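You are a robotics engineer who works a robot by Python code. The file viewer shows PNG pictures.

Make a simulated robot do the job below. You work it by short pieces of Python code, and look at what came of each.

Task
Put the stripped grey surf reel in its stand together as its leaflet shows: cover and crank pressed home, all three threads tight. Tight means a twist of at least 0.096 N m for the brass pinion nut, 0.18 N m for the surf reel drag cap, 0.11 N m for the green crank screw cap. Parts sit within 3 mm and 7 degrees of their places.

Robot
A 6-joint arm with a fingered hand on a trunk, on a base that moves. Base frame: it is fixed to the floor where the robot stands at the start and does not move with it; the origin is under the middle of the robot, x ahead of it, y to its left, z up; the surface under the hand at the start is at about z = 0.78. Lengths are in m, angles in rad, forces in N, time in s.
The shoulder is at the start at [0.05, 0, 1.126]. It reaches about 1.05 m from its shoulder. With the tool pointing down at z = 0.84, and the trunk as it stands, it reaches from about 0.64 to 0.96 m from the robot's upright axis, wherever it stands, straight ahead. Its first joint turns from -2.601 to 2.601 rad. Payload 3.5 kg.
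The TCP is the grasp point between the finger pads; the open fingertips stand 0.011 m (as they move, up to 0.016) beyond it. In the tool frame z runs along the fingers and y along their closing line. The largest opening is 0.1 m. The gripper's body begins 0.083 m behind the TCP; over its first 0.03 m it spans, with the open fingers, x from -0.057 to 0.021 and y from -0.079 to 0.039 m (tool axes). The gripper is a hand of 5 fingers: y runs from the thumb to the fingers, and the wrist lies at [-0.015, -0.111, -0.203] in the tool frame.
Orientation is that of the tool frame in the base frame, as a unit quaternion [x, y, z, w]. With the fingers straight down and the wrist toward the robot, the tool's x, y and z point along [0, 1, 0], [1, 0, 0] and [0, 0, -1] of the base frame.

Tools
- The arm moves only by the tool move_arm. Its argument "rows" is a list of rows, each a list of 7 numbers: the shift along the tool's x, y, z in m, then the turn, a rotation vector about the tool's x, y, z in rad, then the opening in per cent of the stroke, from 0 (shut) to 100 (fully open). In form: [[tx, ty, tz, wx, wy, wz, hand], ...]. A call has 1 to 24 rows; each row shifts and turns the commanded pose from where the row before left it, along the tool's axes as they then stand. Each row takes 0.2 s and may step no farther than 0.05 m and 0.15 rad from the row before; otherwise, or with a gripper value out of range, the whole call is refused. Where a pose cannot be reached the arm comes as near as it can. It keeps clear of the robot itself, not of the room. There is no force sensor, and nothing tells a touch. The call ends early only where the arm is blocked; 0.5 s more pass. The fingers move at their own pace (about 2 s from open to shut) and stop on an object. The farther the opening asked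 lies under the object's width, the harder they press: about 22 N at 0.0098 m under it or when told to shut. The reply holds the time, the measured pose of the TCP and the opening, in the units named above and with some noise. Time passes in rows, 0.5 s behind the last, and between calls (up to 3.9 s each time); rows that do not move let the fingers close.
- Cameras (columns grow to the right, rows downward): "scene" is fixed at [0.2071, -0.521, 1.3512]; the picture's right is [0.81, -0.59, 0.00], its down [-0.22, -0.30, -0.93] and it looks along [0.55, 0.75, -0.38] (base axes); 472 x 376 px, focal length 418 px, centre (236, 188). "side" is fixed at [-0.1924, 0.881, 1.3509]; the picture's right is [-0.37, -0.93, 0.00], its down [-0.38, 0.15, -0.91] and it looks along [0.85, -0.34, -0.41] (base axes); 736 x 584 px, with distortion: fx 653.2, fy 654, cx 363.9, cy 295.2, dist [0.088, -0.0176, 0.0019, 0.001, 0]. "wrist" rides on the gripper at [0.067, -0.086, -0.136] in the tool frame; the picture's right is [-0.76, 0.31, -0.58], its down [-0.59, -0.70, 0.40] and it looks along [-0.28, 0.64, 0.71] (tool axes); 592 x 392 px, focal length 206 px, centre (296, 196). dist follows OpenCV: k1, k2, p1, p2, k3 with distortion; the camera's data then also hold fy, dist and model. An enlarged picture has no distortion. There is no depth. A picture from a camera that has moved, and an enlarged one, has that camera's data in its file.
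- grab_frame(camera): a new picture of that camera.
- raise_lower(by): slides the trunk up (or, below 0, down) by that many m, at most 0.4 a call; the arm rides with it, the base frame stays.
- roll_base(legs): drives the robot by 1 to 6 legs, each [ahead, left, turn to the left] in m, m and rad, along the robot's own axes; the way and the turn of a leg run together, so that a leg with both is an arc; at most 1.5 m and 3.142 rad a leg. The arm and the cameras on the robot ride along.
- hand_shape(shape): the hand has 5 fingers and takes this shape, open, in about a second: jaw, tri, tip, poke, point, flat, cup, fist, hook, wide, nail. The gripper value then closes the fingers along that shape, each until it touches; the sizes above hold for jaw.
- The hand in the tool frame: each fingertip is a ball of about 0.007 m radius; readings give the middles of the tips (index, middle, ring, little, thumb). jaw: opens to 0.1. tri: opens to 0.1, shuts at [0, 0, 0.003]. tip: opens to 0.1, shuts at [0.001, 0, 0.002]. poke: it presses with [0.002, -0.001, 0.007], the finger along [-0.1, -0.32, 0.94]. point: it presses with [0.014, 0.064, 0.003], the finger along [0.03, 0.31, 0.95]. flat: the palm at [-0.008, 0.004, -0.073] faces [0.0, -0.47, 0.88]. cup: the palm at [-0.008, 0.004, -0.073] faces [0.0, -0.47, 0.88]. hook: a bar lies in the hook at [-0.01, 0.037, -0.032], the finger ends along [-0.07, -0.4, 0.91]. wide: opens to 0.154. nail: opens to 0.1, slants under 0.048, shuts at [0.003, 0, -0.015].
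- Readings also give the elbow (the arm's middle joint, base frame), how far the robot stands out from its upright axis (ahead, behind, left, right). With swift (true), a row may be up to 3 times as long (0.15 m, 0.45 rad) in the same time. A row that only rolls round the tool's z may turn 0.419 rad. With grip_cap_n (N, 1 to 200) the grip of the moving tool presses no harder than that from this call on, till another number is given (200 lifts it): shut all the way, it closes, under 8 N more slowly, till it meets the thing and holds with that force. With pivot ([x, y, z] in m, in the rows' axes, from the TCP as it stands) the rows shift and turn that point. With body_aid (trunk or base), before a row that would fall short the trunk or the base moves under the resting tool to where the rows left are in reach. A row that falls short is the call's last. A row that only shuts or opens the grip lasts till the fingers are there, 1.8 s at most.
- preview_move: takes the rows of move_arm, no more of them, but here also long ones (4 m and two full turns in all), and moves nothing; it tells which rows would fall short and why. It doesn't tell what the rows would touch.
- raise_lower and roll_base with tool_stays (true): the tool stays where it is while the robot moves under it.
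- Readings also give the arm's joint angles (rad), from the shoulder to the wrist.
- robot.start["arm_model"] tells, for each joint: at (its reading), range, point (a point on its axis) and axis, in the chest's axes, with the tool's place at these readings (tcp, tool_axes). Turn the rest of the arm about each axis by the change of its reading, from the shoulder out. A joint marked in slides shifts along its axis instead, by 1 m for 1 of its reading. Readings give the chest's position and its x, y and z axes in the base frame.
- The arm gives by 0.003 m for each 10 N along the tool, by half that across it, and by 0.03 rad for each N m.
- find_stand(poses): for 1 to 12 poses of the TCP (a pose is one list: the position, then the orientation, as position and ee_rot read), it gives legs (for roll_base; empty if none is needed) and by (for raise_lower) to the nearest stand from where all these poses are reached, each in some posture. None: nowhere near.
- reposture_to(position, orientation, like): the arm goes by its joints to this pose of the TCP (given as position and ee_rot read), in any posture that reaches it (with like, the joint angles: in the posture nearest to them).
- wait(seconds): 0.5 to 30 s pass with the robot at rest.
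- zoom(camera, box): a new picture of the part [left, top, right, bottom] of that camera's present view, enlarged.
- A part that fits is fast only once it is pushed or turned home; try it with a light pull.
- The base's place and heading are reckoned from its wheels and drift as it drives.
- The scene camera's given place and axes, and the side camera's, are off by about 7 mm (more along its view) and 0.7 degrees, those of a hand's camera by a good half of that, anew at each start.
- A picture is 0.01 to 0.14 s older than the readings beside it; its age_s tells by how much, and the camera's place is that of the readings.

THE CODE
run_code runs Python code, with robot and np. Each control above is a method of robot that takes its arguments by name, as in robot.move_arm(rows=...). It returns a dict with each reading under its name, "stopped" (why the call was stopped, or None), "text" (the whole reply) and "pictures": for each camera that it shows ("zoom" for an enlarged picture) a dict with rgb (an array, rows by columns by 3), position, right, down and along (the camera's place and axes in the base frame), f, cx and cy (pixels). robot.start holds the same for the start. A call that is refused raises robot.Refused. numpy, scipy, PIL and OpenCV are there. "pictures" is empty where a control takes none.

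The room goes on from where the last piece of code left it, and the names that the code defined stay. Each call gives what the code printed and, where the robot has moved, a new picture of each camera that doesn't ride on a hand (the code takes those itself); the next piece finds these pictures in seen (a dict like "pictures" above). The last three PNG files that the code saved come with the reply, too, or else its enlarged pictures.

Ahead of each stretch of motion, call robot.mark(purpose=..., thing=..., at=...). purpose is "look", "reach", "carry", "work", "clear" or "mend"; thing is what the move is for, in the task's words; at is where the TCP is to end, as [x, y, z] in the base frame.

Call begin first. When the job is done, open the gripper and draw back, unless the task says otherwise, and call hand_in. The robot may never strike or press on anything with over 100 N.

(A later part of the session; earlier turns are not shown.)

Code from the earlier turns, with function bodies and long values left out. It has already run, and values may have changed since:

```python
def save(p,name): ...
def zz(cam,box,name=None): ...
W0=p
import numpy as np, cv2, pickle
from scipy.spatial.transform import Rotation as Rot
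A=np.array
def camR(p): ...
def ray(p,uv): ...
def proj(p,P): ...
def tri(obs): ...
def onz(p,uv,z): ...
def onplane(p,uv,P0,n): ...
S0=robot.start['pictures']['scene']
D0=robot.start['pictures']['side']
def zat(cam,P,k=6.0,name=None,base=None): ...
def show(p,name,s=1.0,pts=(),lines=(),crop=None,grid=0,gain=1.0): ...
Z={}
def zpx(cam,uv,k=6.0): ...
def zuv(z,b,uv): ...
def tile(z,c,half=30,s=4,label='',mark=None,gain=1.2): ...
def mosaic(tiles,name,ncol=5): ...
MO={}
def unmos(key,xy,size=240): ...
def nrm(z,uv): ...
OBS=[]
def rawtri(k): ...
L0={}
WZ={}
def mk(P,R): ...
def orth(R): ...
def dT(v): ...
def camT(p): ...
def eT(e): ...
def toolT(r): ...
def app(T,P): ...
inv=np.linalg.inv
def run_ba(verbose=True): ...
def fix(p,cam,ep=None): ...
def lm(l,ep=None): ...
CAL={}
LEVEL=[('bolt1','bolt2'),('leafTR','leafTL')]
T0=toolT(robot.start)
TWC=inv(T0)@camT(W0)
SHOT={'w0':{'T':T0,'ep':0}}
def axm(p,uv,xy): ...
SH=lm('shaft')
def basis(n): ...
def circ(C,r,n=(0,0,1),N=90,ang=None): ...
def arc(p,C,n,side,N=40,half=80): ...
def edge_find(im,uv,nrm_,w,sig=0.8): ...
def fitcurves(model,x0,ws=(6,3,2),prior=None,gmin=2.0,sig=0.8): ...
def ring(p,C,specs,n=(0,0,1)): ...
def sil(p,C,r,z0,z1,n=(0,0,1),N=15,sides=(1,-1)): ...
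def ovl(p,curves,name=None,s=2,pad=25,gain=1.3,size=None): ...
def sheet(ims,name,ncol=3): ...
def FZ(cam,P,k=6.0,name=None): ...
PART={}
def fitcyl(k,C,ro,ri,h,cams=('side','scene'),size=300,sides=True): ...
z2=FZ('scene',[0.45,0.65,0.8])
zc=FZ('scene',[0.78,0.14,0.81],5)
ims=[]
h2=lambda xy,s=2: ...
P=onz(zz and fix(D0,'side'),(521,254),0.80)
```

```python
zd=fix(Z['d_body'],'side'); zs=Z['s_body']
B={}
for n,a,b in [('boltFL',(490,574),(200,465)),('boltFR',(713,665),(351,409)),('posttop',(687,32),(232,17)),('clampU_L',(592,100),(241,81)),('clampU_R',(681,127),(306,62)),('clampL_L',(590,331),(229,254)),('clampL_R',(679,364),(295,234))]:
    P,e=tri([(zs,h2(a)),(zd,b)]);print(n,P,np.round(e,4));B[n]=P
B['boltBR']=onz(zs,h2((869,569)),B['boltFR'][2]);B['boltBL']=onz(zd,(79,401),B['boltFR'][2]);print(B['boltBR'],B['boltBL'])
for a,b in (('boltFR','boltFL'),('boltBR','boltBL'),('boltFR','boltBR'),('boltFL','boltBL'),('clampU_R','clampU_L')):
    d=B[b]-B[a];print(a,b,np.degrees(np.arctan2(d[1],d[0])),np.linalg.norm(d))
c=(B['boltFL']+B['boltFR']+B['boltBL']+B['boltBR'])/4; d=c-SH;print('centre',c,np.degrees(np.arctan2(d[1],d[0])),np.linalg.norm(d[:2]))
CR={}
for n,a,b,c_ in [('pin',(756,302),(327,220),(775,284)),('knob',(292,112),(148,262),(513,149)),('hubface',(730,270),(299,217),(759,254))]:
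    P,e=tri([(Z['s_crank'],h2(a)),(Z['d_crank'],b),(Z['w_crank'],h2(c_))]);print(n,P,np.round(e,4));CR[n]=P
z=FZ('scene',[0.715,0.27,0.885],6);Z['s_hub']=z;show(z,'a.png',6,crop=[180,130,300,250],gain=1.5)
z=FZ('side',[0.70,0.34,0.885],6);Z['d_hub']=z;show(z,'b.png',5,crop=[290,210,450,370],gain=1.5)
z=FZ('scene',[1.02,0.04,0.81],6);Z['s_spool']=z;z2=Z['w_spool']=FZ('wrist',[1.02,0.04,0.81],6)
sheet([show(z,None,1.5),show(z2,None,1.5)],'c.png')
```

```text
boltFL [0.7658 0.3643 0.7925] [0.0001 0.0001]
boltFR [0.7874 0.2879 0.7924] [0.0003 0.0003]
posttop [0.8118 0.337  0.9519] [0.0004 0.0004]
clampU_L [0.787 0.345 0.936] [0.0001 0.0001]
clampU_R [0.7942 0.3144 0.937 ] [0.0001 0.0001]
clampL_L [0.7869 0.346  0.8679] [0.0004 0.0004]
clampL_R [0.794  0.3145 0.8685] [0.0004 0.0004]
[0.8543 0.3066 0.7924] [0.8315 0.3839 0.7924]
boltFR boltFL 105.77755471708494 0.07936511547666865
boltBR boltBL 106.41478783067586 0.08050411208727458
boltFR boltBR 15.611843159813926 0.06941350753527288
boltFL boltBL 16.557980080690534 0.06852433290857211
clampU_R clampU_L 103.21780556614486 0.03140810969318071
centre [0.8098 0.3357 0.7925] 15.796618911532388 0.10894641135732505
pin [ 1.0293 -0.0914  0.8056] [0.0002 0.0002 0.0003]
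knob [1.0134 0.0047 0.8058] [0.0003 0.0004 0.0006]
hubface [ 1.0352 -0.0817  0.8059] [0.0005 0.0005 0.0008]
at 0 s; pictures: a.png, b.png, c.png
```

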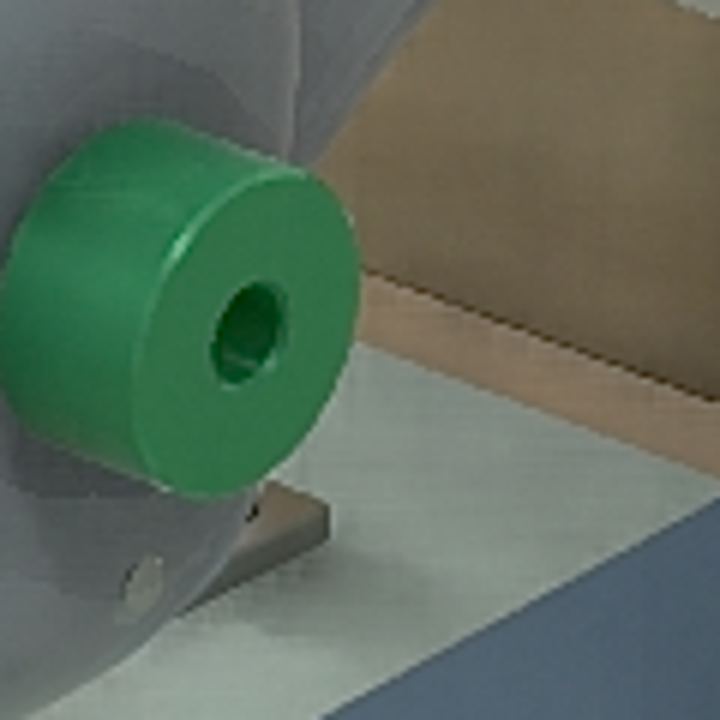

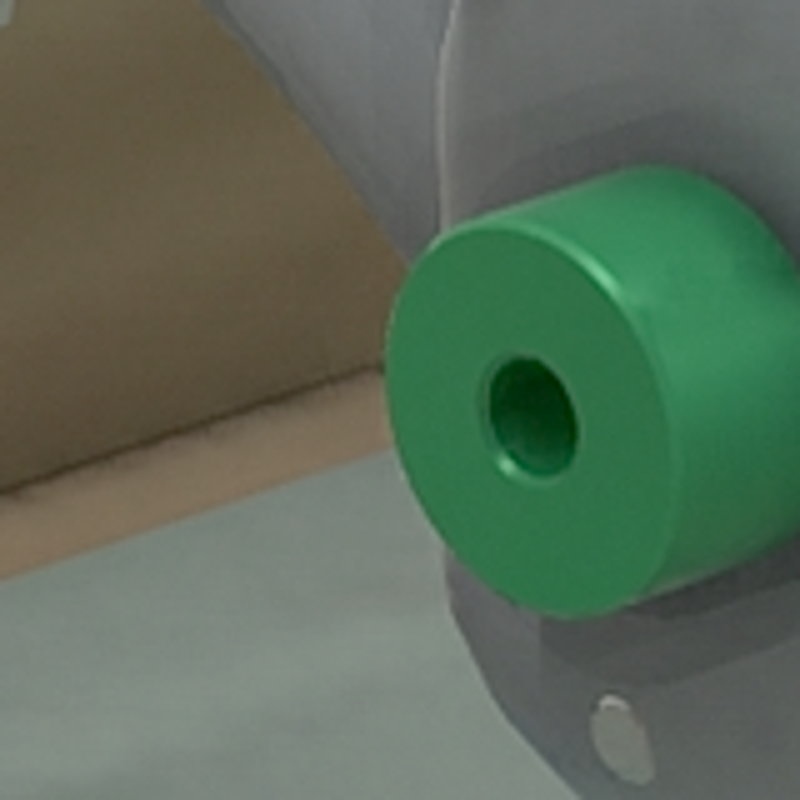

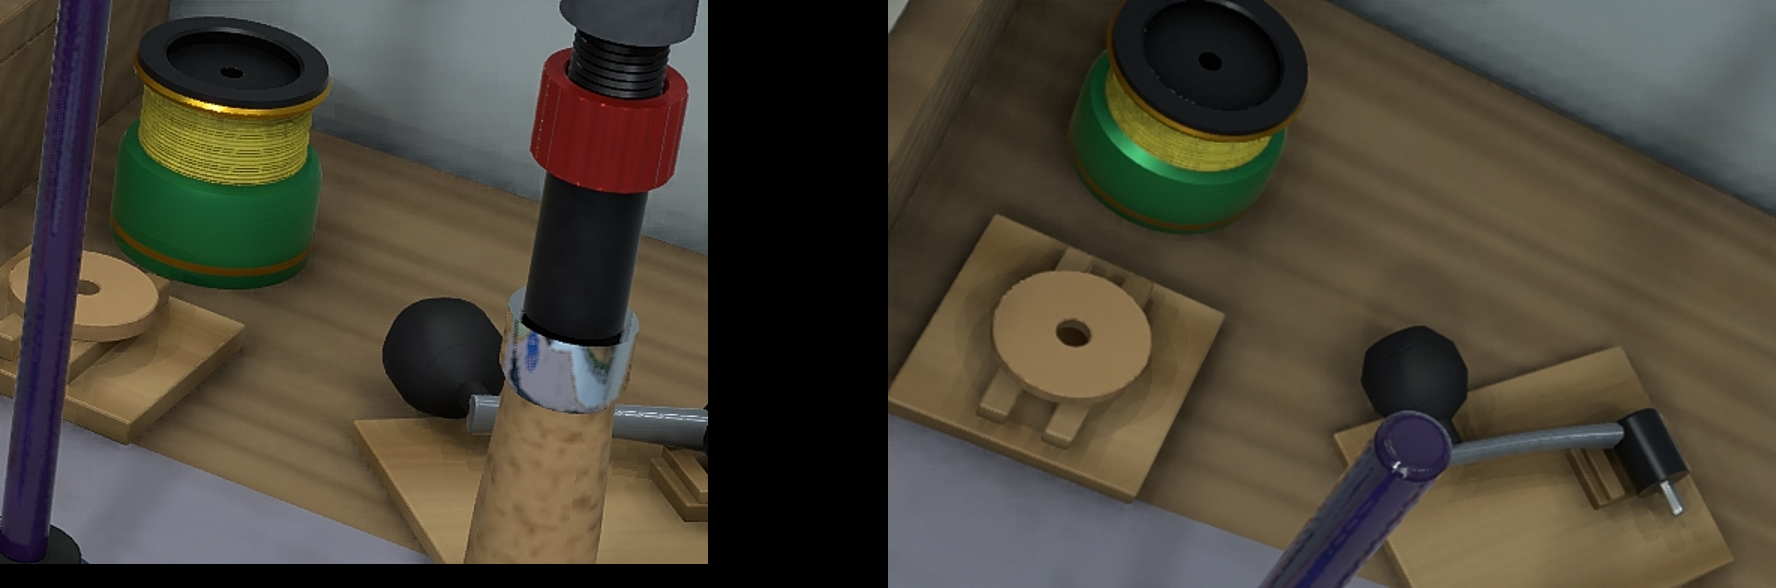

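```python
TH=np.radians(15.8);U=A([np.cos(TH),np.sin(TH),0]);V=A([-np.sin(TH),np.cos(TH),0]);ZZ=A([0,0,1.])
zr,zl=Z['s_hub'],Z['d_hub']
def model(x):
    c=A([SH[0],SH[1],x[1]])+U*x[0]
    return ring(zr,c-V*x[2],[(x[4],0,'far'),(x[5],0,'all')],-V)+sil(zr,c-V*x[2],x[4],-.001,-.010,-V)+ring(zl,c+V*x[3],[(x[4],0,'far'),(x[5],0,'all')],V)+sil(zl,c+V*x[3],x[4],-.001,-.010,V)
for z,uv in ((zr,(180+249/6,130+333/6)),(zl,(290+529/5,210+415/5))):
    P=onplane(z,uv,SH,U);print(P,(P-SH)@V)
x,e=fitcurves(model,[0,0.8885,.0375,.0375,.0125,.0033],prior=[.001,.01,.01,.01,.002,.002]);print(x,e);HUB=x
ims=[ovl(zr,model(x),s=4,size=400),ovl(zl,model(x),s=3,size=400)]
P,e=tri([(Z['s_spool'],h2((231,72),1.5)),(Z['w_spool'],h2((1210-888,61),1.5))]);print('spool hole',P,e)
zs_=[Z['s_spool'],Z['w_spool']]
def model(x):
    out=[]
    for z in zs_: out+=ring(z,x[:3],[(x[3],0,'far'),(x[4],0.7812-x[2],'near'),(x[5],0,'all')])+sil(z,x[:3],x[4],0.786-x[2],0.806-x[2])
    return out
x,e=fitcurves(model,[*(P+A([0,0,.004])),.026,.030,.019],prior=[.01]*3+[.003]*3);print(x,e);PART['spool']=x
ims+=[ovl(z,model(x),s=2,size=400) for z in zs_];sheet(ims,'a.png',4)
z=Z['s_spool']
for n,uv in dict(lip=(134,65),lipR=(330,92),line=(141,110),lineR=(310,130),skirtTop=(118,150),skirtTopR=(322,175),botL=(112,228)).items(): print(n,axm(z,h2(uv,1.5),x[:2]))
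# bench outline in bench coordinates (origin shaft)
s0=fix(S0,'scene');d0=fix(D0,'side');w0=fix(W0,'wrist')
bc=lambda P:A([(P-SH)@U,(P-SH)@V,P[2]])
print('front edge',bc(onz(d0,(735,308),.78)),bc(onz(d0,(270,555),.78)),bc(onz(w0,(240,370),.78)),'back right',bc(onz(w0,(275,178),.78)))
print('shelf foot',bc(onz(Z['w_rotor'],h2((962,64)),.78)),bc(onz(fix(Z['d_cover'],'side'),(0,412),.78)),bc(onz(fix(Z['d_cover'],'side'),(736,160),.78)))
for k in ['leafTR','leafTL','purple','sample','cork','cone','boatpin','blue']: print(k,bc(lm(k)))
for k,v in PART.items(): print(k,bc(v[:3]))
for k,v in CR.items(): print(k,bc(v[:3]))
print('post',bc(B['posttop']))
```

```text
[0.7126 0.2788 0.8833] -0.028316117476303183
[0.6975 0.3323 0.8837] 0.027255281968868415
[-0.0001  0.887   0.0348  0.0354  0.014   0.0044] 0.0
spool hole [1.0433 0.1086 0.8405] [4.8857803331306874e-05, 4.885780333125649e-05]
[1.0437 0.1091 0.8442 0.028  0.0293 0.0193] 0.27212264327406616
lip (np.float64(0.8383), np.float64(-0.0279))
lipR (np.float64(0.8388), np.float64(0.0287))
line (np.float64(0.8236), np.float64(-0.0243))
lineR (np.float64(0.8253), np.float64(0.0246))
skirtTop (np.float64(0.8093), np.float64(-0.0296))
skirtTopR (np.float64(0.8112), np.float64(0.0299))
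botL (np.float64(0.7825), np.float64(-0.0286))
front edge [-0.1931 -0.5569  0.78  ] [-0.2033  0.536   0.78  ] [-0.1952 -0.5448  0.78  ] back right [ 0.3635 -0.5454  0.78  ]
shelf foot [ 0.1662 -0.2239  0.78  ] [0.1687 0.6224 0.78  ] [0.1687 0.4241 0.78  ]
leafTR [ 0.3167 -0.21    1.1169]
leafTL [0.3178 0.208  1.1169]
purple [ 0.0386 -0.3336  1.0875]
sample [ 0.0382 -0.4527  1.0877]
cork [-0.1165 -0.0302  0.8856]
cone [-0.1164  0.0245  0.8409]
boatpin [0.0781 0.2031 0.9037]
blue [-0.093  -0.303   0.8146]
bearing [0.0027 0.5558 0.7999]
gear [0.0503 0.5737 0.7953]
washer [-0.0167  0.5923  0.7935]
white [-0.0514  0.5467  0.7933]
cover [0.1221 0.4965 0.8011]
dragcap [0.1322 0.5872 0.7926]
scap [-0.1513  0.3945  0.8141]
clutch [-0.008  -0.1926  0.7935]
rotor [ 0.0625 -0.1966  0.8062]
armL [ 0.0675 -0.1577  0.8517]
armR [ 0.0578 -0.2357  0.8519]
roller [ 0.0881 -0.1582  0.852 ]
spool [ 0.2723 -0.2817  0.8442]
pin [ 0.2039 -0.4707  0.8056]
knob [ 0.2147 -0.3739  0.8058]
hubface [ 0.2122 -0.463   0.8059]
post [0.1112 0.0007 0.9519]
at 0 s; pictures: a.png
```

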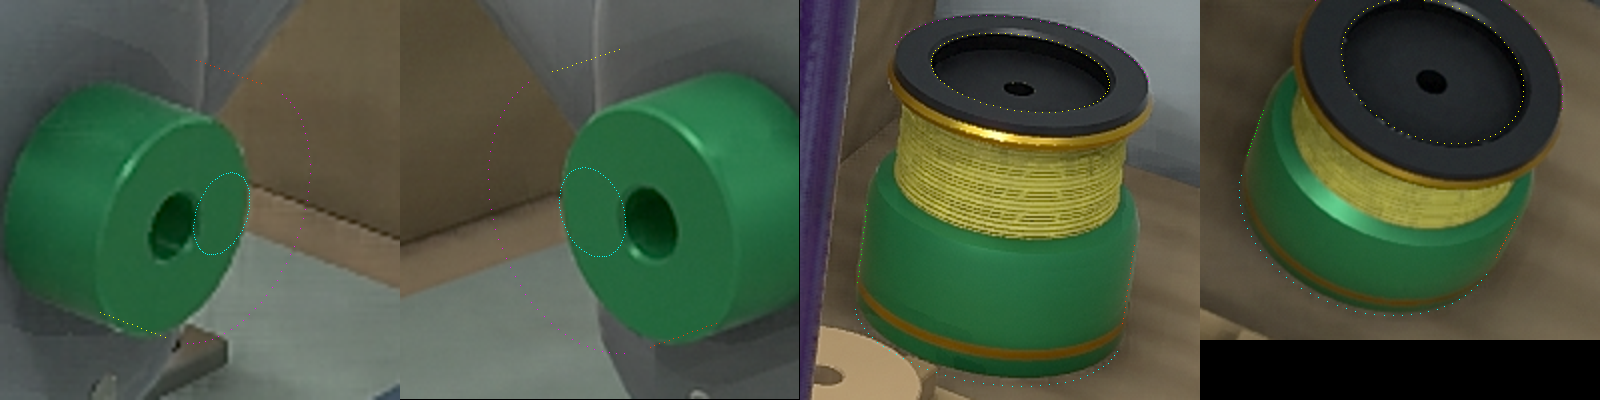

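```python
def model(x):
    c=A([SH[0],SH[1],x[1]])+U*x[0]
    return ring(zr,c-V*x[2],[(x[3],0,'far'),(x[4],0,'all')],-V)+sil(zr,c-V*x[2],x[3],-.001,-.008,-V)+ring(zl,c+V*x[2],[(x[3],0,'far'),(x[4],0,'all')],V)+sil(zl,c+V*x[2],x[3],-.001,-.008,V)
x,e=fitcurves(model,[0,0.8835,.028,.0115,.0031],prior=[.003,.01,.01,.002,.002]);print(x,e);HUB=x
sheet([ovl(zr,model(x),s=4,size=400),ovl(zl,model(x),s=3,size=400)],'a.png')
kin_src=r'''
AM=robot.start['arm_model']; Q0=A(AM['at']); QR=A(AM['range'])
def fk(q,frames=False):
    """tool pose in chest axes"""
    T=np.eye(4);F=[]
    for i in range(7):
        ax=A(AM['axis'][i]);p=A(AM['point'][i]);d=q[i]-Q0[i];M=np.eye(4)
        if np.linalg.norm(ax)>0:
            ax=ax/np.linalg.norm(ax)
            if AM['slides'][i]: M[:3,3]=ax*d
            else:
                R=Rot.from_rotvec(ax*d).as_matrix();M[:3,:3]=R;M[:3,3]=p-R@p
        T=T@M;F.append(T)
    Tt=T@mk(A(AM['tcp']),orth(A(AM['tool_axes']).T))
    return (Tt,F) if frames else Tt
WR=app(inv(fk(Q0)),A(AM['point'][5]))
def chestT(r): return mk(A(r['chest position']),orth(A(r['chest axes']).T))
FREE=[0,1,3,4,5,6]
def ik(Tc,q0):
    q=A(q0,float).copy()
    def err(q):
        T=fk(q);return np.r_[T[:3,3]-Tc[:3,3],0.3*Rot.from_matrix(T[:3,:3]@Tc[:3,:3].T).as_rotvec()]
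    for it in range(40):
        T,F=fk(q,True);e=np.r_[T[:3,3]-Tc[:3,3],0.3*Rot.from_matrix(T[:3,:3]@Tc[:3,:3].T).as_rotvec()]
        if np.linalg.norm(e)<1e-5: break
        J=[]
        for i in FREE:
            ax=F[i][:3,:3]@A(AM['axis'][i]);p=app(F[i],A(AM['point'][i]))
            J.append(np.r_[ax,0,0,0] if AM['slides'][i] else np.r_[np.cross(ax,T[:3,3]-p),0.3*ax])
        J=A(J).T;dq=-np.linalg.solve(J.T@J+1e-6*np.eye(6),J.T@e);m=np.abs(dq).max()
        q[FREE]+=dq*min(1,0.4/m)
    return q,np.linalg.norm(e)
def margin(q):
    m=np.minimum(q-QR[:,0],QR[:,1]-q);m[3]*=5;m[2]=9;return m.min()
'''
open('kin.py','w').write(kin_src); exec(kin_src)
print(fk(Q0)); print(chestT(robot.start)@fk(A(robot.start['joint angles'])),WR)
```

```text
[-0.0042  0.8863  0.0316  0.0119  0.0035] 0.22839715588185383
[[ 0.0001  1.      0.001   0.768 ]
 [ 1.     -0.0001  0.0005 -0.0656]
 [ 0.0005  0.001  -1.      0.0882]
 [ 0.      0.      0.      1.    ]]
[[ 0.0006  1.     -0.001   0.7705]
 [ 1.     -0.0006  0.0003 -0.0654]
 [ 0.0003 -0.001  -1.      1.2141]
 [ 0.      0.      0.      1.    ]] [-0.015  -0.1112 -0.203 ]
at 0 s; pictures: a.png
```

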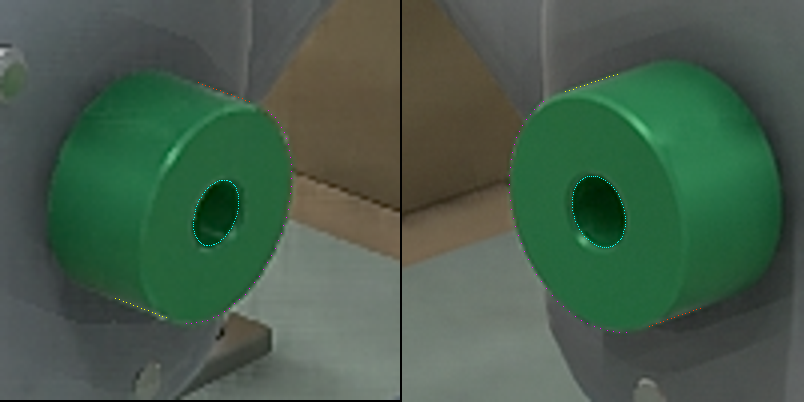

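```python
zs=fix(Z['s_hand'],'scene');zd=fix(Z['d_hand'],'side');Ti=inv(T0)
for n,a,b in [('thMCP',(416,384),(592,362)),('thIP',(383,502),(611,496)),('thTip',(379,573),(589,582)),('thBase',(445,245),(553,190)),('iPIP',(581,413),(328,395)),('iDIP',(590,484),(296,475)),('iTip',(595,521),(279,522)),('rPIP',(674,425),(425,380)),('rDIP',(686,497),(387,466)),('rTip',(686,538),(369,518)),('lPIP',(720,398),(503,347)),('lDIP',(727,447),(460,408)),('lTip',(734,481),(438,443))]:
    P,e=tri([(zs,h2(a)),(zd,h2(b,1.3))]);print(n,app(Ti,P),np.round(e,4))
print('iMCP',app(Ti,onplane(zd,h2((380,245),1.3),app(T0,[0.011,0,0]),T0[:3,0])))
print('lMCP',app(Ti,onplane(zs,h2((712,297)),app(T0,[-0.044,0,0]),T0[:3,0])))
for uv in [(405,275),(450,279),(495,272),(623,245),(735,180),(630,45),(400,185),(520,100)]: print(uv,app(Ti,onplane(zd,h2(uv,1.3),app(T0,[0.0,0,0]),T0[:3,0])))
mot_src=r'''
R0=A([[0,1,0],[1,0,0],[0,0,-1.]]).T
rad=np.radians
def ORI(psi=0,tau=0,phi=0,th=None):
    th=TH if th is None else th
    return Rot.from_euler('z',th+rad(psi)).as_matrix()@R0@Rot.from_euler('y',rad(tau)).as_matrix()@Rot.from_euler('x',rad(phi)).as_matrix()
def BP(u,v,z): return A([SH[0],SH[1],0])+u*U+v*V+z*ZZ
def bc(P): P=A(P); return np.stack([(P-SH)@U,(P-SH)@V,P[...,2]],-1)
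def TP(P,R,off=(0,0,0)): return mk(A(P)-R@A(off,float),R)
def ik_any(Tc):
    w=app(Tc,WR); q=Q0.copy(); q[0]=-np.arctan2(w[1],w[0]-0.049)
    best=None
    for q4,q6 in((0,0),(0.7,-1.5),(-0.7,1.5),(-0.7,-1.5),(0.7,1.5)):
        q[4]=q4;q[6]=q6;s,e=ik(Tc,q)
        for j in(4,6): s[j]=(s[j]+np.pi)%(2*np.pi)-np.pi
        if e<1e-4 and s[5]<0: return s
    return None
'''
open('mot.py','w').write(mot_src); exec(mot_src)
def chest_at(u,v,z=1.127,hd=0): return mk(BP(u,v,z),Rot.from_euler('z',TH+rad(hd)).as_matrix())
tests={'bearing':(BP(.003,.556,.799),ORI(30,25)),'shaftT':(BP(0,0,1.05),ORI(0,25)),'shaftTlow':(BP(0,0,.935),ORI(0,25)),'shaft0':(BP(0,0,1.05),ORI(0,0)),'shaft90':(BP(0,0,1.1),ORI(90,0)),'shaft-90':(BP(0,0,.96),ORI(-90,0)),
'cover':(BP(.122,.4965,.793),ORI(30,25)),'dragcap':(BP(.132,.587,.80),ORI(70,0)),'rotor':(BP(.0625,-.197,.845),ORI(-97,0)),'clutch':(BP(-.008,-.193,.792),ORI(-20,25)),'scap':(BP(-.151,.395,.81),ORI(30,0)),'nut':(BP(-.08,.6,.8),ORI(30,0))}
for st in((-0.67,0.12),(-0.66,0.05)):
    C=chest_at(*st);print(st)
    for k,(P,R) in tests.items():
        q=ik_any(inv(C)@mk(P,R));print('  ',k,None if q is None else (np.round(q,2),round(margin(q),2)))
```

```text
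thMCP [ 0.0027 -0.0456 -0.0516] [0. 0.]
thIP [-0.     -0.0581 -0.0186] [0.0003 0.0003]
thTip [ 0.0003 -0.0565  0.0033] [0. 0.]
thBase [ 0.0108 -0.0295 -0.0916] [0.0017 0.0017]
iPIP [ 0.0082  0.0421 -0.0362] [0. 0.]
iDIP [ 0.0071  0.0504 -0.0133] [0.0005 0.0005]
iTip [ 0.0065  0.0549 -0.0003] [0.0001 0.0001]
rPIP [-0.0269  0.0426 -0.0381] [0.0013 0.0013]
rDIP [-0.0281  0.0528 -0.0144] [0.0007 0.0007]
rTip [-0.028   0.0563 -0.0002] [0. 0.]
lPIP [-0.0463  0.0355 -0.0482] [0.0003 0.0003]
lDIP [-0.0445  0.0458 -0.0317] [0.0005 0.0005]
lTip [-0.0448  0.0521 -0.0211] [0.0001 0.0001]
iMCP [ 0.011   0.0289 -0.0767]
lMCP [-0.044   0.0271 -0.0773]
(405, 275) [ 0.      0.0292 -0.0687]
(450, 279) [ 0.      0.0123 -0.0687]
(495, 272) [-0.     -0.0034 -0.0714]
(623, 245) [ 0.     -0.0459 -0.0806]
(735, 180) [-0.     -0.0781 -0.0977]
(630, 45) [-0.     -0.0355 -0.1285]
(400, 185) [-0.      0.0369 -0.0917]
(520, 100) [ 0.     -0.0013 -0.1145]
(-0.67, 0.12)
   bearing (array([-0.47,  1.34,  0.  ,  0.19,  0.57, -0.75, -0.21]), np.float64(0.68))
   shaftT (array([ 0.41,  1.75,  0.  ,  0.08,  0.61, -1.28, -0.29]), np.float64(0.42))
   shaftTlow (array([ 0.41,  1.54,  0.  ,  0.07,  0.65, -1.12, -0.42]), np.float64(0.37))
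   shaft0 (array([ 0.26,  1.8 ,  0.  ,  0.06,  0.17, -1.18, -0.27]), np.float64(0.31))
   shaft90 (array([ 0.35,  1.82,  0.  ,  0.22,  0.66, -1.98, -1.69]), np.float64(0.03))
   shaft-90 (array([ 0.01,  1.63,  0.  ,  0.13, -0.65, -1.61,  1.52]), np.float64(0.4))
   cover (array([-0.33,  1.36,  0.  ,  0.27,  0.64, -0.85, -0.36]), np.float64(0.3))
   dragcap (array([-0.46,  1.42,  0.  ,  0.34,  0.52, -0.99, -0.96]), np.float64(-0.05))
   rotor (array([ 0.29,  1.46,  0.  ,  0.24, -0.65, -1.38,  1.5 ]), np.float64(0.48))
   clutch (array([ 0.66,  1.31,  0.  ,  0.14,  0.72, -0.88, -0.51]), np.float64(0.65))
   scap (array([-0.5 ,  1.31,  0.  , -0.03,  0.03, -0.67, -0.04]), np.float64(-0.16))
   nut (array([-0.74,  1.37,  0.  ,  0.14, -0.19, -0.74,  0.31]), np.float64(0.71))
(-0.66, 0.05)
   bearing (array([-0.57,  1.35,  0.  ,  0.21,  0.49, -0.71, -0.08]), np.float64(0.6))
   shaftT (array([ 0.29,  1.76,  0.  ,  0.05,  0.55, -1.23, -0.19]), np.float64(0.26))
   shaftTlow (array([ 0.29,  1.54,  0.  ,  0.04,  0.61, -1.05, -0.32]), np.float64(0.21))
   shaft0 (array([ 0.13,  1.81,  0.  ,  0.04,  0.08, -1.17, -0.13]), np.float64(0.2))
   shaft90 (array([ 0.25,  1.84,  0.  ,  0.19,  0.67, -1.93, -1.61]), np.float64(0.07))
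   shaft-90 (array([-0.1 ,  1.63,  0.  ,  0.12, -0.65, -1.68,  1.62]), np.float64(0.33))
   cover (array([-0.42,  1.36,  0.  ,  0.29,  0.59, -0.8 , -0.25]), np.float64(0.22))
   dragcap (array([-0.54,  1.42,  0.  ,  0.37,  0.49, -0.95, -0.87]), np.float64(-0.17))
   rotor (array([ 0.2 ,  1.45,  0.  ,  0.21, -0.65, -1.43,  1.58]), np.float64(0.57))
   clutch (array([ 0.57,  1.29,  0.  ,  0.09,  0.69, -0.81, -0.44]), np.float64(0.47))
   scap (array([-0.64,  1.33,  0.  , -0.  , -0.11, -0.69,  0.18]), np.float64(-0.01))
   nut (array([-0.83,  1.38,  0.  ,  0.19, -0.26, -0.78,  0.43]), np.float64(0.72))
at 0 s; pictures: none, as the robot has not moved
```

```python
def leg_to(r,P,hd):
    x,y,h=r['robot x, y, heading'];d=Rot.from_euler('z',-h).as_matrix()[:2,:2]@(A(P[:2])-[x,y]);t=hd-h
    if abs(t)<1e-4: return [float(d[0]),float(d[1]),0.0]
    M=A([[np.sin(t),-(1-np.cos(t))],[1-np.cos(t),np.sin(t)]])/t; a=np.linalg.solve(M,d); return [float(a[0]),float(a[1]),float(t)]
robot.mark(purpose='reach',thing='bearing',at=[0.556,0.842,0.799])
r=robot.hand_shape(shape='tip');print(r['text'])
leg=leg_to(r,BP(-0.68,0.10,0),TH);print(leg)
r=robot.roll_base(legs=[leg]);print(r['text'],r['pictures'].keys());LAST=r
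```

```text
clock: 0.9
position: [0.7698, -0.0644, 1.2131]
ee_rot: [0.707, 0.708, -0.002, 0.0]
grip_width: 0.0997
shape: tip
fingertips: [[0.0008, 0.0547, -0.0001], [-0.0088, -0.01, -0.03], [-0.0242, -0.0151, -0.0358], [-0.0357, -0.0144, -0.0406], [-0.0002, -0.0572, 0.0033]]
joint angles: [0.131, 2.014, 0.0, 0.199, 0.079, -1.372, -0.12]
elbow: [0.5666, -0.0694, 1.374]
trunk travel left (down, up): [-0.621, 0.089]
robot x, y, heading: [0.0001, -0.0003, -0.002]
stands out: [0.834, 0.31, 0.316, 0.31]
chest position: [0.0017, 0.0003, 1.1269]
chest axes: [[1.0, 0.0, -0.0009], [0.0, 1.0, -0.0005], [0.0009, 0.0005, 1.0]]
[0.05291913842062696, 0.21287370649899842, 0.27776202181510407]
clock: 2.6
position: [0.7825, 0.3625, 1.2124]
ee_rot: [0.602, 0.799, -0.001, -0.001]
grip_width: 0.0997
shape: tip
fingertips: [[0.0008, 0.0547, -0.0001], [-0.0091, -0.0108, -0.0326], [-0.0248, -0.0176, -0.041], [-0.0323, -0.0155, -0.0476], [-0.0002, -0.0572, 0.0033]]
joint angles: [0.133, 2.012, 0.0, 0.199, 0.08, -1.374, -0.122]
elbow: [0.5897, 0.3039, 1.3748]
trunk travel left (down, up): [-0.621, 0.089]
robot x, y, heading: [0.0256, 0.2125, 0.281]
stands out: [0.835, 0.349, 0.315, 0.31]
chest position: [0.025, 0.2129, 1.1256]
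chest axes: [[0.9609, 0.2769, -0.0008], [-0.2769, 0.9609, 0.0], [0.0008, 0.0002, 1.0]] dict_keys([])
at 3 s; pictures: scene, side
```

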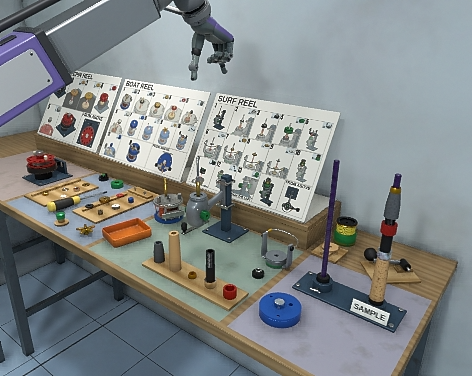

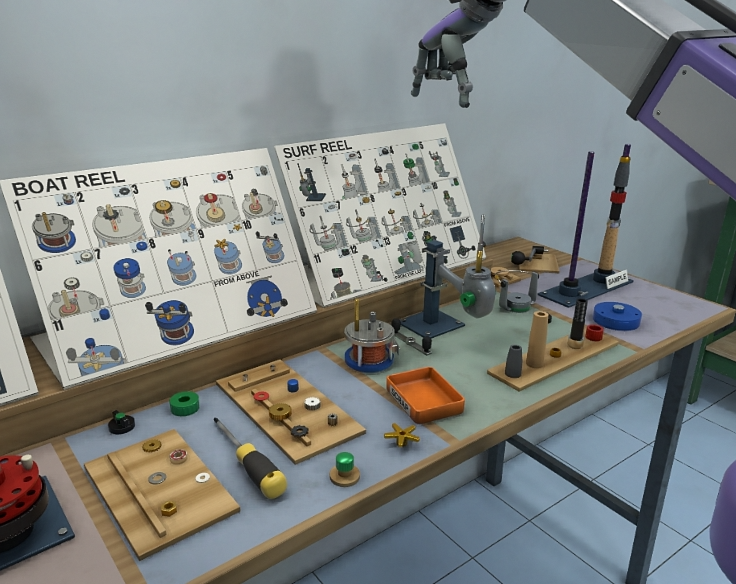

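```python
EP=1;CAL['ep',1]=np.zeros(3)
T1=toolT(LAST);ft=LAST['fingertips']
zs=FZ('scene',app(T1,[-.01,0,-.05]),4);zd=FZ('side',app(T1,[-.01,0,-.05]),6);Z['s_tip']=zs;Z['d_tip']=zd
show(zs,'a.png',2,pts=[proj(zs,app(T1,t)) for t in ft],gain=1.4);show(zd,'b.png',1.4,pts=[proj(zd,app(T1,t)) for t in ft],gain=1.4)
W1=robot.grab_frame(camera='wrist')['pictures']['wrist'];show(W1,'c.png',2)
print(inv(T1)@camT(W1)-TWC)
```

```text
[[ 0.0013 -0.0024  0.0014 -0.0008]
 [ 0.0007  0.0028  0.0027 -0.002 ]
 [-0.0014  0.0014 -0.0019 -0.0016]
 [ 0.      0.      0.      0.    ]]
at 3 s; pictures: a.png, b.png, c.png
```

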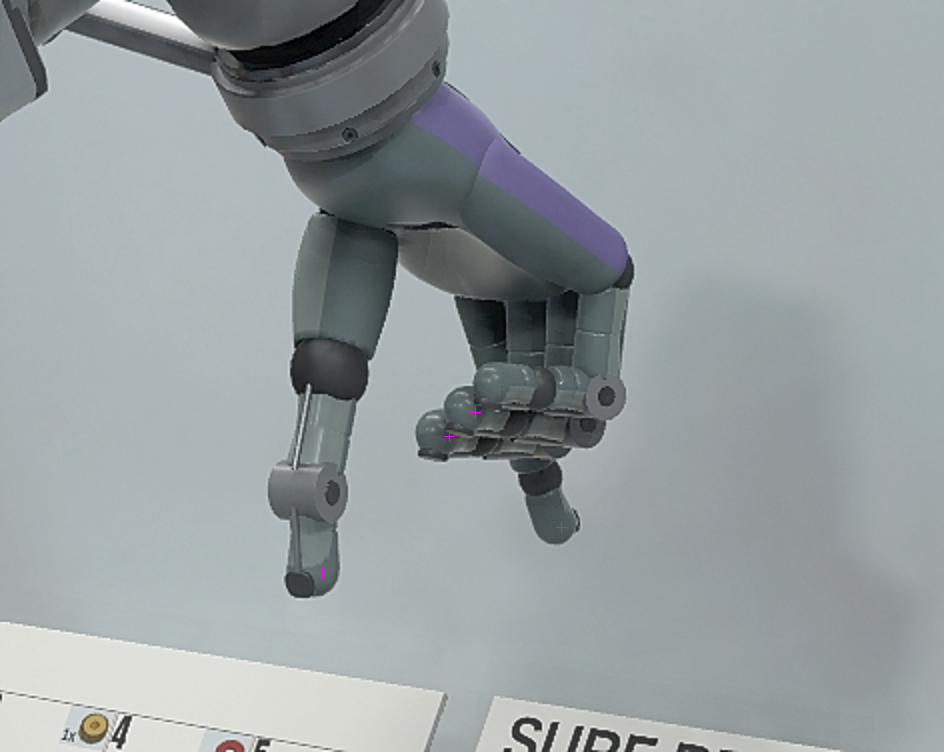

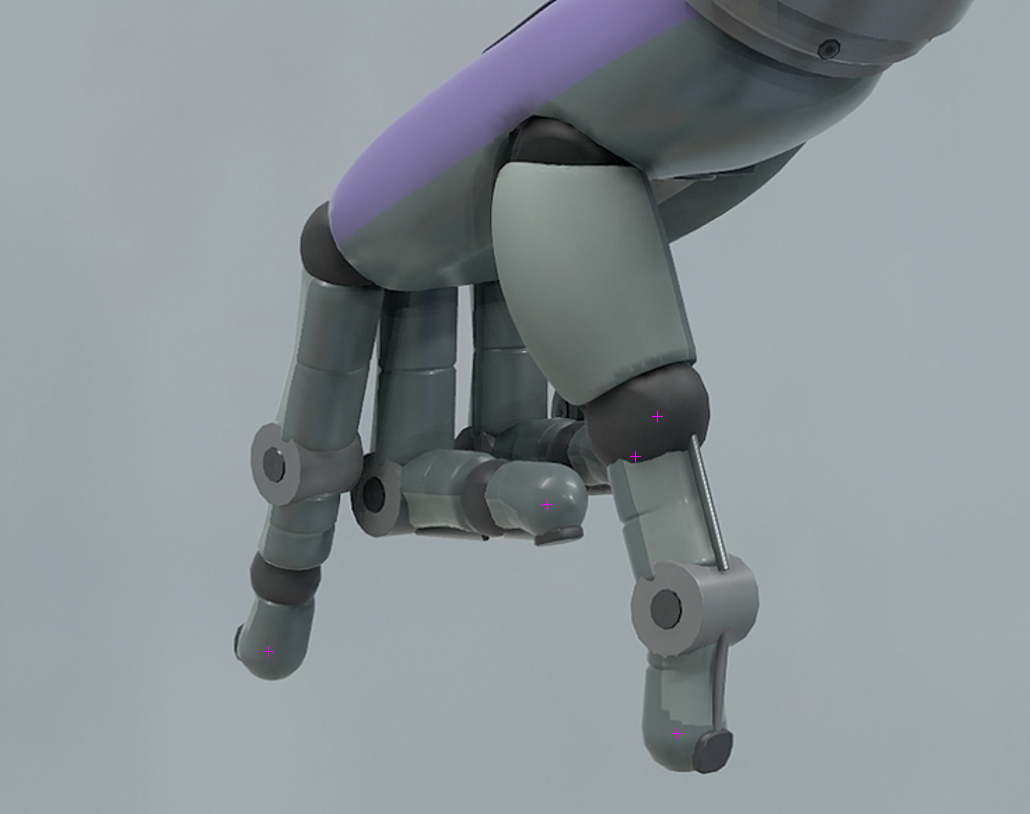

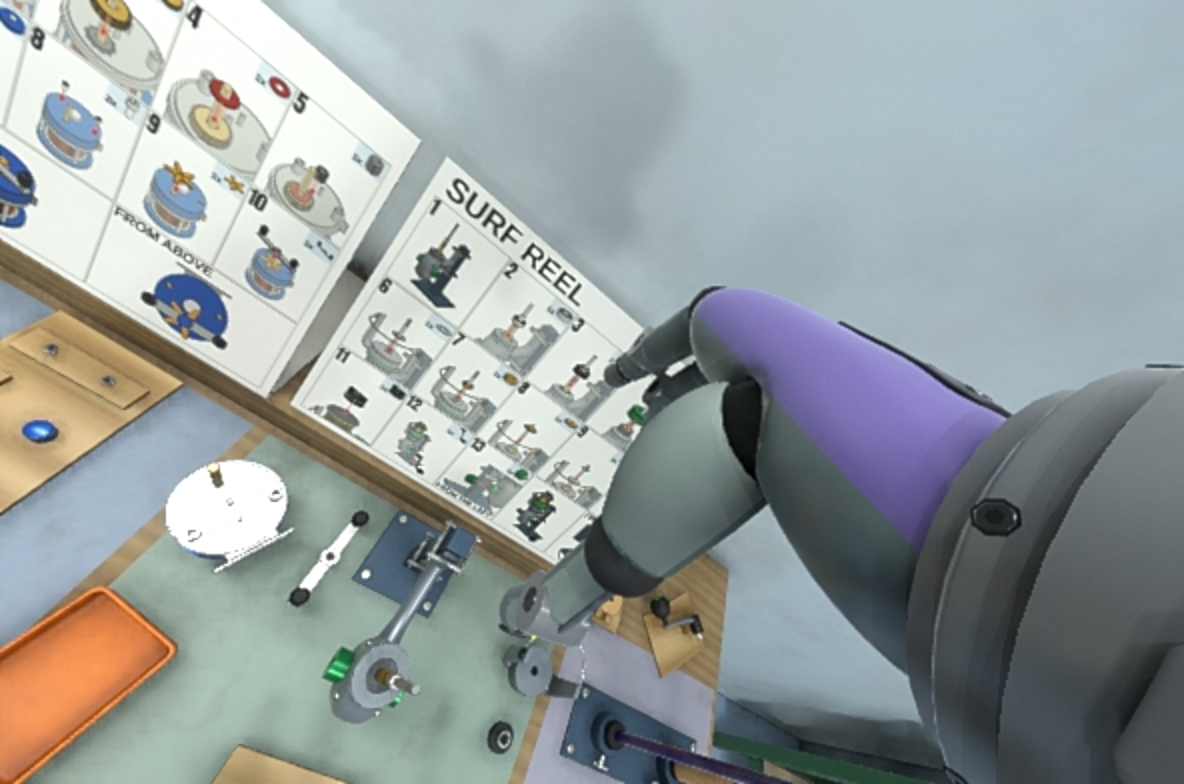

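```python
for i in range(4):
    r=robot.grab_frame(camera='wrist');p=r['pictures']['wrist'];print([k for k in r.keys()],p['position'],p['right'],p['down'],p['age_s'])
print(open('now.json').read()[:1500])
print(robot.preview_move(rows=[[0,0,0,0,0,0,100]])['text'])
print([m for m in dir(robot) if not m.startswith('_')])
```

```text
['stopped', 'text', 'taken', 'pictures'] [0.6804 0.4026 1.3485] [ 0.5046 -0.642   0.5773] [-0.513  -0.7607 -0.3975] 0.09
['stopped', 'text', 'taken', 'pictures'] [0.6804 0.4026 1.3485] [ 0.5046 -0.642   0.5773] [-0.513  -0.7607 -0.3975] 0.09
['stopped', 'text', 'taken', 'pictures'] [0.6804 0.4026 1.3485] [ 0.5046 -0.642   0.5773] [-0.513  -0.7607 -0.3975] 0.09
['stopped', 'text', 'taken', 'pictures'] [0.6804 0.4026 1.3485] [ 0.5046 -0.642   0.5773] [-0.513  -0.7607 -0.3975] 0.09
{"scene": "pics/113_scene", "side": "pics/113_side"}
every row is in reach
fingertips at the last pose, as now bent (base frame): [[0.834, 0.379, 1.213], [0.773, 0.351, 1.245], [0.771, 0.335, 1.254], [0.775, 0.327, 1.261], [0.725, 0.347, 1.21]]
['Refused', 'start']
at 3 s; pictures: scene, side
```

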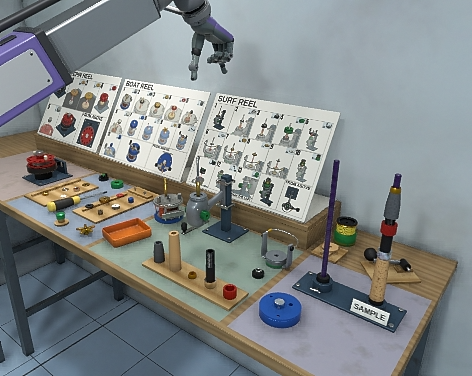

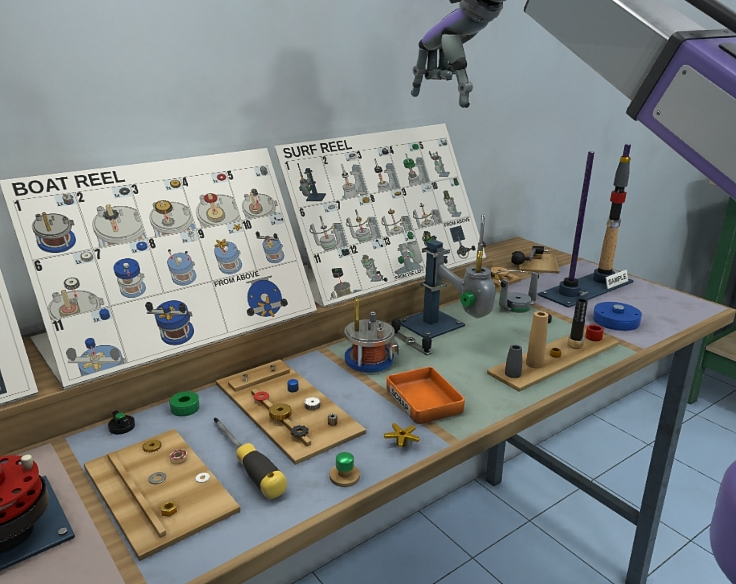

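```python
def d6(T): return np.r_[T[:3,3],Rot.from_matrix(T[:3,:3]).as_rotvec()]
for r,W in((robot.start,W0),(LAST,W1)):
    Tf=chestT(r)@fk(A(r['joint angles']));Tr=toolT(r)
    print('fk vs read',d6(inv(Tr)@Tf),' cam in read',d6(inv(Tr)@camT(W)),' cam in fk',d6(inv(Tf)@camT(W)))
for k,P in (('boltFR',B['boltFR']),('boltBL',B['boltBL']),('clutch',PART['clutch'][:3]+A([0,0,.008]))):
    L0[k]=P;CAL['lm',k]=P.copy()
OBS.append(('scene',None,'boltFR',nrm(Z['s_body'],h2((713,665))),1/2100));OBS.append(('side',None,'boltFR',nrm(Z['d_body'],(351,409)),1.5/3260));OBS.append(('side',None,'boltBL',nrm(Z['d_body'],(79,401)),1.5/3260))
LEVEL+=[('boltFR','sbolt'),('boltBL','sbolt')]
def wtiles(shot,names,half=40,s=3,name='a.png',ncol=5):
    W=fix(robot.grab_frame(camera='wrist')['pictures']['wrist'],'wrist');ts=[]
    for k in names:
        P=lm(k);uv=proj(W,P)
        if not(5<uv[0]<587 and 5<uv[1]<387) or (P-W['position'])@W['along']<0: print(k,'out');continue
        z=zat('wrist',P,6,base=W);c=proj(fix(z,'wrist'),P);I,o=tile(z,c,half,s,k,mark=c);ts.append(I);MO[shot,k]=o;WZ[shot,k]=z
    mosaic(ts,name,ncol)
wtiles('w1',['shaft','sbolt','boltFR','boltBL','rotor','clutch','bolt1','bolt2','leafTL','boatpin'])
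```

```text
fk vs read [-0.0006  0.0005 -0.0011  0.001   0.0003  0.002 ]  cam in read [ 0.0675 -0.0855 -0.1342 -0.6583  0.7929  2.425 ]  cam in fk [ 0.068  -0.0862 -0.133  -0.658   0.7943  2.4228]
fk vs read [-0.0012 -0.0011 -0.0002  0.0001 -0.0006 -0.0003]  cam in read [ 0.0668 -0.0875 -0.1358 -0.6586  0.7964  2.4213]  cam in fk [ 0.0679 -0.0863 -0.1357 -0.6581  0.7967  2.4219]
at 3 s; pictures: a.png
```

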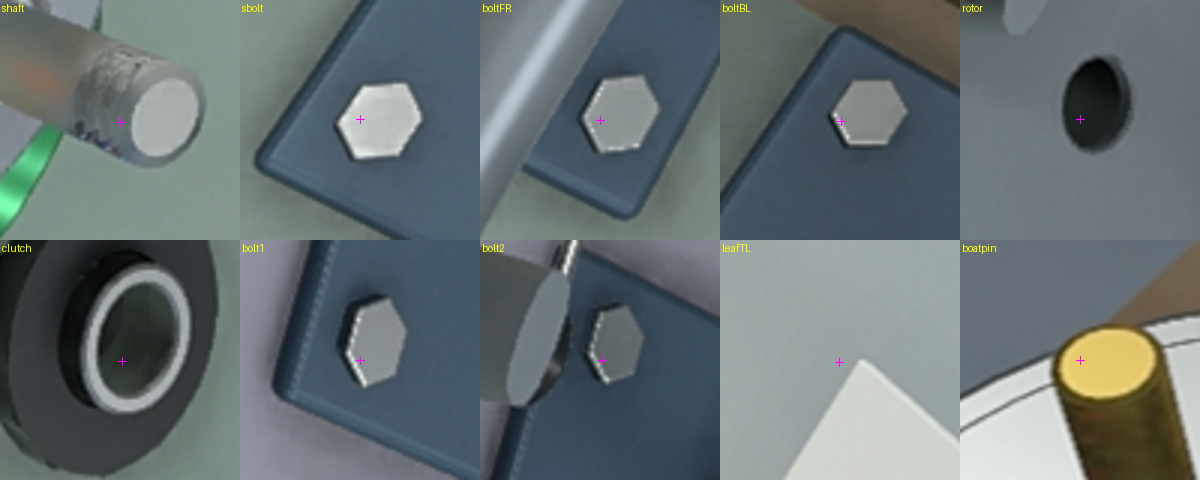

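```python
SHOT['w1']={'T':T1,'ep':1}
SHSIG=A([.0004,.0004,.0004,.002,.002,.002])
def addw(shot,pk,sg=1.0):
    for k,xy in pk.items(): OBS.append(('wrist',shot,k,nrm(WZ[shot,k],unmos((shot,k),xy)),sg/1230))
addw('w1',{'shaft':(166,113),'sbolt':(380,119),'boltFR':(622,113),'boltBL':(870,112),'rotor':(1097,103),'clutch':(135,338),'bolt1':(376,341),'bolt2':(616,343),'leafTL':(861,358),'boatpin':(1108,362)})
OBS.append(('scene',None,'clutch',nrm(zc,h2((430,497))),1/2100))
ft=LAST['fingertips']
for i,xy in {0:(554,523),1:(435,431),2:(464,406),3:(493,383),4:(313,572)}.items(): OBS.append(('scene','w1',A(ft[i]),nrm(Z['s_tip'],h2(xy)),1.5/Z['s_tip']['f']))
for i,xy in {0:(273,645),1:(551,498),4:(683,731)}.items(): OBS.append(('side','w1',A(ft[i]),nrm(Z['d_tip'],h2(xy,1.4)),2.5/Z['d_tip']['f']))
so=run_ba()
for k in ['shaft','bearing','nut','cover','dragcap','rotor','clutch','sbolt','bolt1']: print(k,CAL['lm',k],lm(k))
print(CAL['sh','w0'],CAL['sh','w1'])
```

```text
rms 0.42732366446629094
scene [-0.0054 -0.0029  0.0142 -0.0106  0.0119 -0.013 ] sd [0.0021 0.0018 0.0029 0.0019 0.0027 0.0018]
side [ 0.0027 -0.0009 -0.0028 -0.0009 -0.0007 -0.0125] sd [0.0038 0.0025 0.0051 0.002  0.0025 0.0018]
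wrist [ 0.0041  0.0027 -0.0033  0.0017 -0.0001  0.0016] sd [0.0006 0.0007 0.0008 0.0025 0.0023 0.0024]
('ep', 1) [-0.0028  0.0002 -0.0003] sd [0.0016 0.0029 0.003 ]
shaft [0.7051 0.3051 1.0314] [0.7078 0.3051 1.0314]
bearing [0.5573 0.8396 0.7985] [0.5599 0.8396 0.7985]
nut [0.4634 0.8616 0.799 ] [0.466  0.8616 0.799 ]
cover [0.6874 0.8148 0.8003] [0.69   0.8148 0.8003]
dragcap [0.6729 0.9046 0.8032] [0.6755 0.9046 0.8032]
rotor [0.8184 0.1333 0.8062] [0.8212 0.1333 0.8062]
clutch [0.7495 0.1182 0.7995] [0.7523 0.1183 0.7995]
sbolt [0.7659 0.3635 0.7923] [0.7687 0.3636 0.7923]
bolt1 [0.7919 0.0302 0.7926] [0.7948 0.0303 0.7926]
[-0.      0.      0.0003  0.0007  0.0012 -0.0002] [ 0.     -0.     -0.0003 -0.0008 -0.001   0.    ]
at 3 s; pictures: none, as the robot has not moved
```

```python
path_src=r'''
from scipy.spatial.transform import Slerp
def interpT(Ta,Tb,s):
    Ra=Rot.from_matrix(Ta[:3,:3]);d=(Ra.inv()*Rot.from_matrix(Tb[:3,:3])).as_rotvec()
    return mk(Ta[:3,3]*(1-s)+Tb[:3,3]*s,(Ra*Rot.from_rotvec(d*s)).as_matrix())
def dist(Ta,Tb): return max(np.linalg.norm(Ta[:3,3]-Tb[:3,3]),Rot.from_matrix(Ta[:3,:3].T@Tb[:3,:3]).magnitude()/3)
def plan(T0,wps,g0,acc=0.014):
    """wps: dicts T, g (opening in per cent, reached along this leg), v (m a row), b (blend at this point). gives list of (T,g)"""
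    Ts=[T0]+[w['T'] for w in wps];n=len(wps);L=[max(dist(Ts[i],Ts[i+1]),1e-6) for i in range(n)]
    G=[g0]
    for w in wps: G.append(w.get('g',G[-1]))
    bl=[0]+[min(wps[i].get('b',0.04),L[i]*(0.95 if i==0 else 0.5),L[i+1]*(0.95 if i==n-2 else 0.5)) for i in range(n-1)]+[0]
    D=[(T0,g0,wps[0].get('v',0.045))]
    for i in range(n):
        v=wps[i].get('v',0.045);s0=bl[i]/L[i];s1=1-bl[i+1]/L[i]
        for s in np.linspace(s0,s1,max(2,int((s1-s0)*L[i]/0.002)+2))[1:]: D.append((interpT(Ts[i],Ts[i+1],s),G[i]+(G[i+1]-G[i])*min(1,(s-s0)/max(s1-s0,1e-9)),v))
        if i<n-1 and bl[i+1]>0:
            a=interpT(Ts[i],Ts[i+1],s1);c=interpT(Ts[i+1],Ts[i+2],bl[i+1]/L[i+1]);v2=wps[i+1].get('v',0.045)
            for s in np.linspace(0,1,max(4,int(bl[i+1]/0.001)))[1:]: D.append((interpT(interpT(a,Ts[i+1],s),interpT(Ts[i+1],c,s),s),G[i+1],v+(v2-v)*s))
    ds=A([max(dist(D[i][0],D[i+1][0]),1e-9) for i in range(len(D)-1)]);v=A([d[2] for d in D]);v[0]=min(v[0],acc*0.4);v[-1]=min(v[-1],acc*0.25)
    for i in range(1,len(v)): v[i]=min(v[i],np.sqrt(v[i-1]**2+2*acc*ds[i-1]))
    for i in range(len(v)-2,-1,-1): v[i]=min(v[i],np.sqrt(v[i+1]**2+2*acc*ds[i]))
    t=np.r_[0,np.cumsum(2*ds/(v[1:]+v[:-1]))];N=max(1,int(np.ceil(t[-1]-1e-6)));out=[]
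    for k in range(1,N+1):
        tk=t[-1]*k/N;i=min(np.searchsorted(t,tk),len(t)-1);i=max(i,1);s=(tk-t[i-1])/(t[i]-t[i-1])
        out.append((interpT(D[i-1][0],D[i][0],s),D[i][1]))
    out[-1]=(Ts[-1],G[-1]);return out
def rows_of(T0,seq):
    rows=[]
    for T,g in seq:
        d=inv(T0)@T;rows.append([float(x) for x in np.r_[d[:3,3],Rot.from_matrix(d[:3,:3]).as_rotvec(),np.clip(g,0,100)]]);T0=T
    return rows
def run(seq,quiet=False,**kw):
    global CMD,GRIP,LAST
    for i in range(0,len(seq),24):
        part=seq[i:i+24];r=robot.move_arm(rows=rows_of(CMD,part),**kw);LAST=r;CMD=part[-1][0].copy();GRIP=part[-1][1]
        LOG.append((CMD.copy(),GRIP,{k:v for k,v in r.items() if k!='pictures'}))
        if r['stopped']: print('STOPPED',r['stopped'],r['text']);CMD=toolT(r);return r
    if not quiet: status()
    return r
def status():
    r=LAST;T=toolT(r);e=T[:3,3]-CMD[:3,3]
    print('t',r['clock'],'bench',bc(T[:3,3]),'err mm',np.round(e*1000,1),'rot',Rot.from_matrix(T[:3,:3]@CMD[:3,:3].T).as_rotvec(),'w',r['grip_width'],'chest z',r['chest position'][2])
    print('   tips',r['fingertips'],'q',r['joint angles'])
    extra=[l for l in r['text'].split('\n') if l.split(':')[0] not in r]
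    if extra: print('   ',extra)
def W(T,**k): return dict(T=T,**k)
def up(T,dz): T=T.copy();T[2,3]+=dz;return T
def sh(T,d): T=T.copy();T[:3,3]+=A(d);return T
def iks(seq,r=None):
    r=r or LAST;C=inv(chestT(r));q=A(r['joint angles']);Q=[]
    for T,g in seq:
        q,e=ik(C@T,q);Q.append(q)
    return A(Q)
def mark(p,thing,T): robot.mark(purpose=p,thing=thing,at=[round(float(x),4) for x in (T[:3,3] if np.ndim(T)==2 else T)])
'''
open('path.py','w').write(path_src); exec(path_src)
LOG=[];CMD=mk(A(LAST['position']),ORI(0,0,0,th=LAST['robot x, y, heading'][2]+0.0005));GRIP=100;print(d6(inv(CMD)@T1))
def rebase():
    global SH,U,V,TH
    SH=lm('shaft');TH=rad(15.8)-CAL.get(('ep',EP),np.zeros(3))[2];U=A([np.cos(TH),np.sin(TH),0]);V=A([-np.sin(TH),np.cos(TH),0])
PB={k:bc(v[:3]) for k,v in PART.items()};CRB={k:bc(v) for k,v in CR.items()}
rebase()
q=A(LAST['joint angles']);C=chestT(LAST);Tq,F=fk(q,True)
Pw=app(C@F[5],A(AM['point'][5]));Pe=app(C@F[3],A(AM['point'][3]));Ps=app(C@F[1],A(AM['point'][1]));Pf=app(C@F[6],A(AM['point'][6]))
ax=(Pw-Pe)/np.linalg.norm(Pw-Pe)
zd=fix(zz('side',[400,0,736,266]),'side');zs=fix(zz('scene',[0,0,250,200]),'scene')
marks=[Pw-ax*s for s in (0,.05,.1,.15,.2,.25,.3,.35,.4)]
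upv=np.cross(ax,np.cross(ZZ,ax));upv/=np.linalg.norm(upv)
L=lambda z:[proj(z,A([Pw-ax*s+upv*o for s in np.linspace(0,.6,200)])) for o in(0,-.05,-.08)]
show(zd,'a.png',1.4,pts=[proj(zd,m) for m in marks+[Pf]],lines=L(zd));show(zs,'b.png',2,pts=[proj(zs,m) for m in marks+[Pf]],lines=L(zs))
print(Pw,Pe,Ps)
```

```text
[-0.      0.      0.      0.0028  0.0004  0.0021]
[0.6796 0.3161 1.4159] [0.5901 0.3028 1.3732] [0.0723 0.2259 1.126 ]
at 3 s; pictures: a.png, b.png
```

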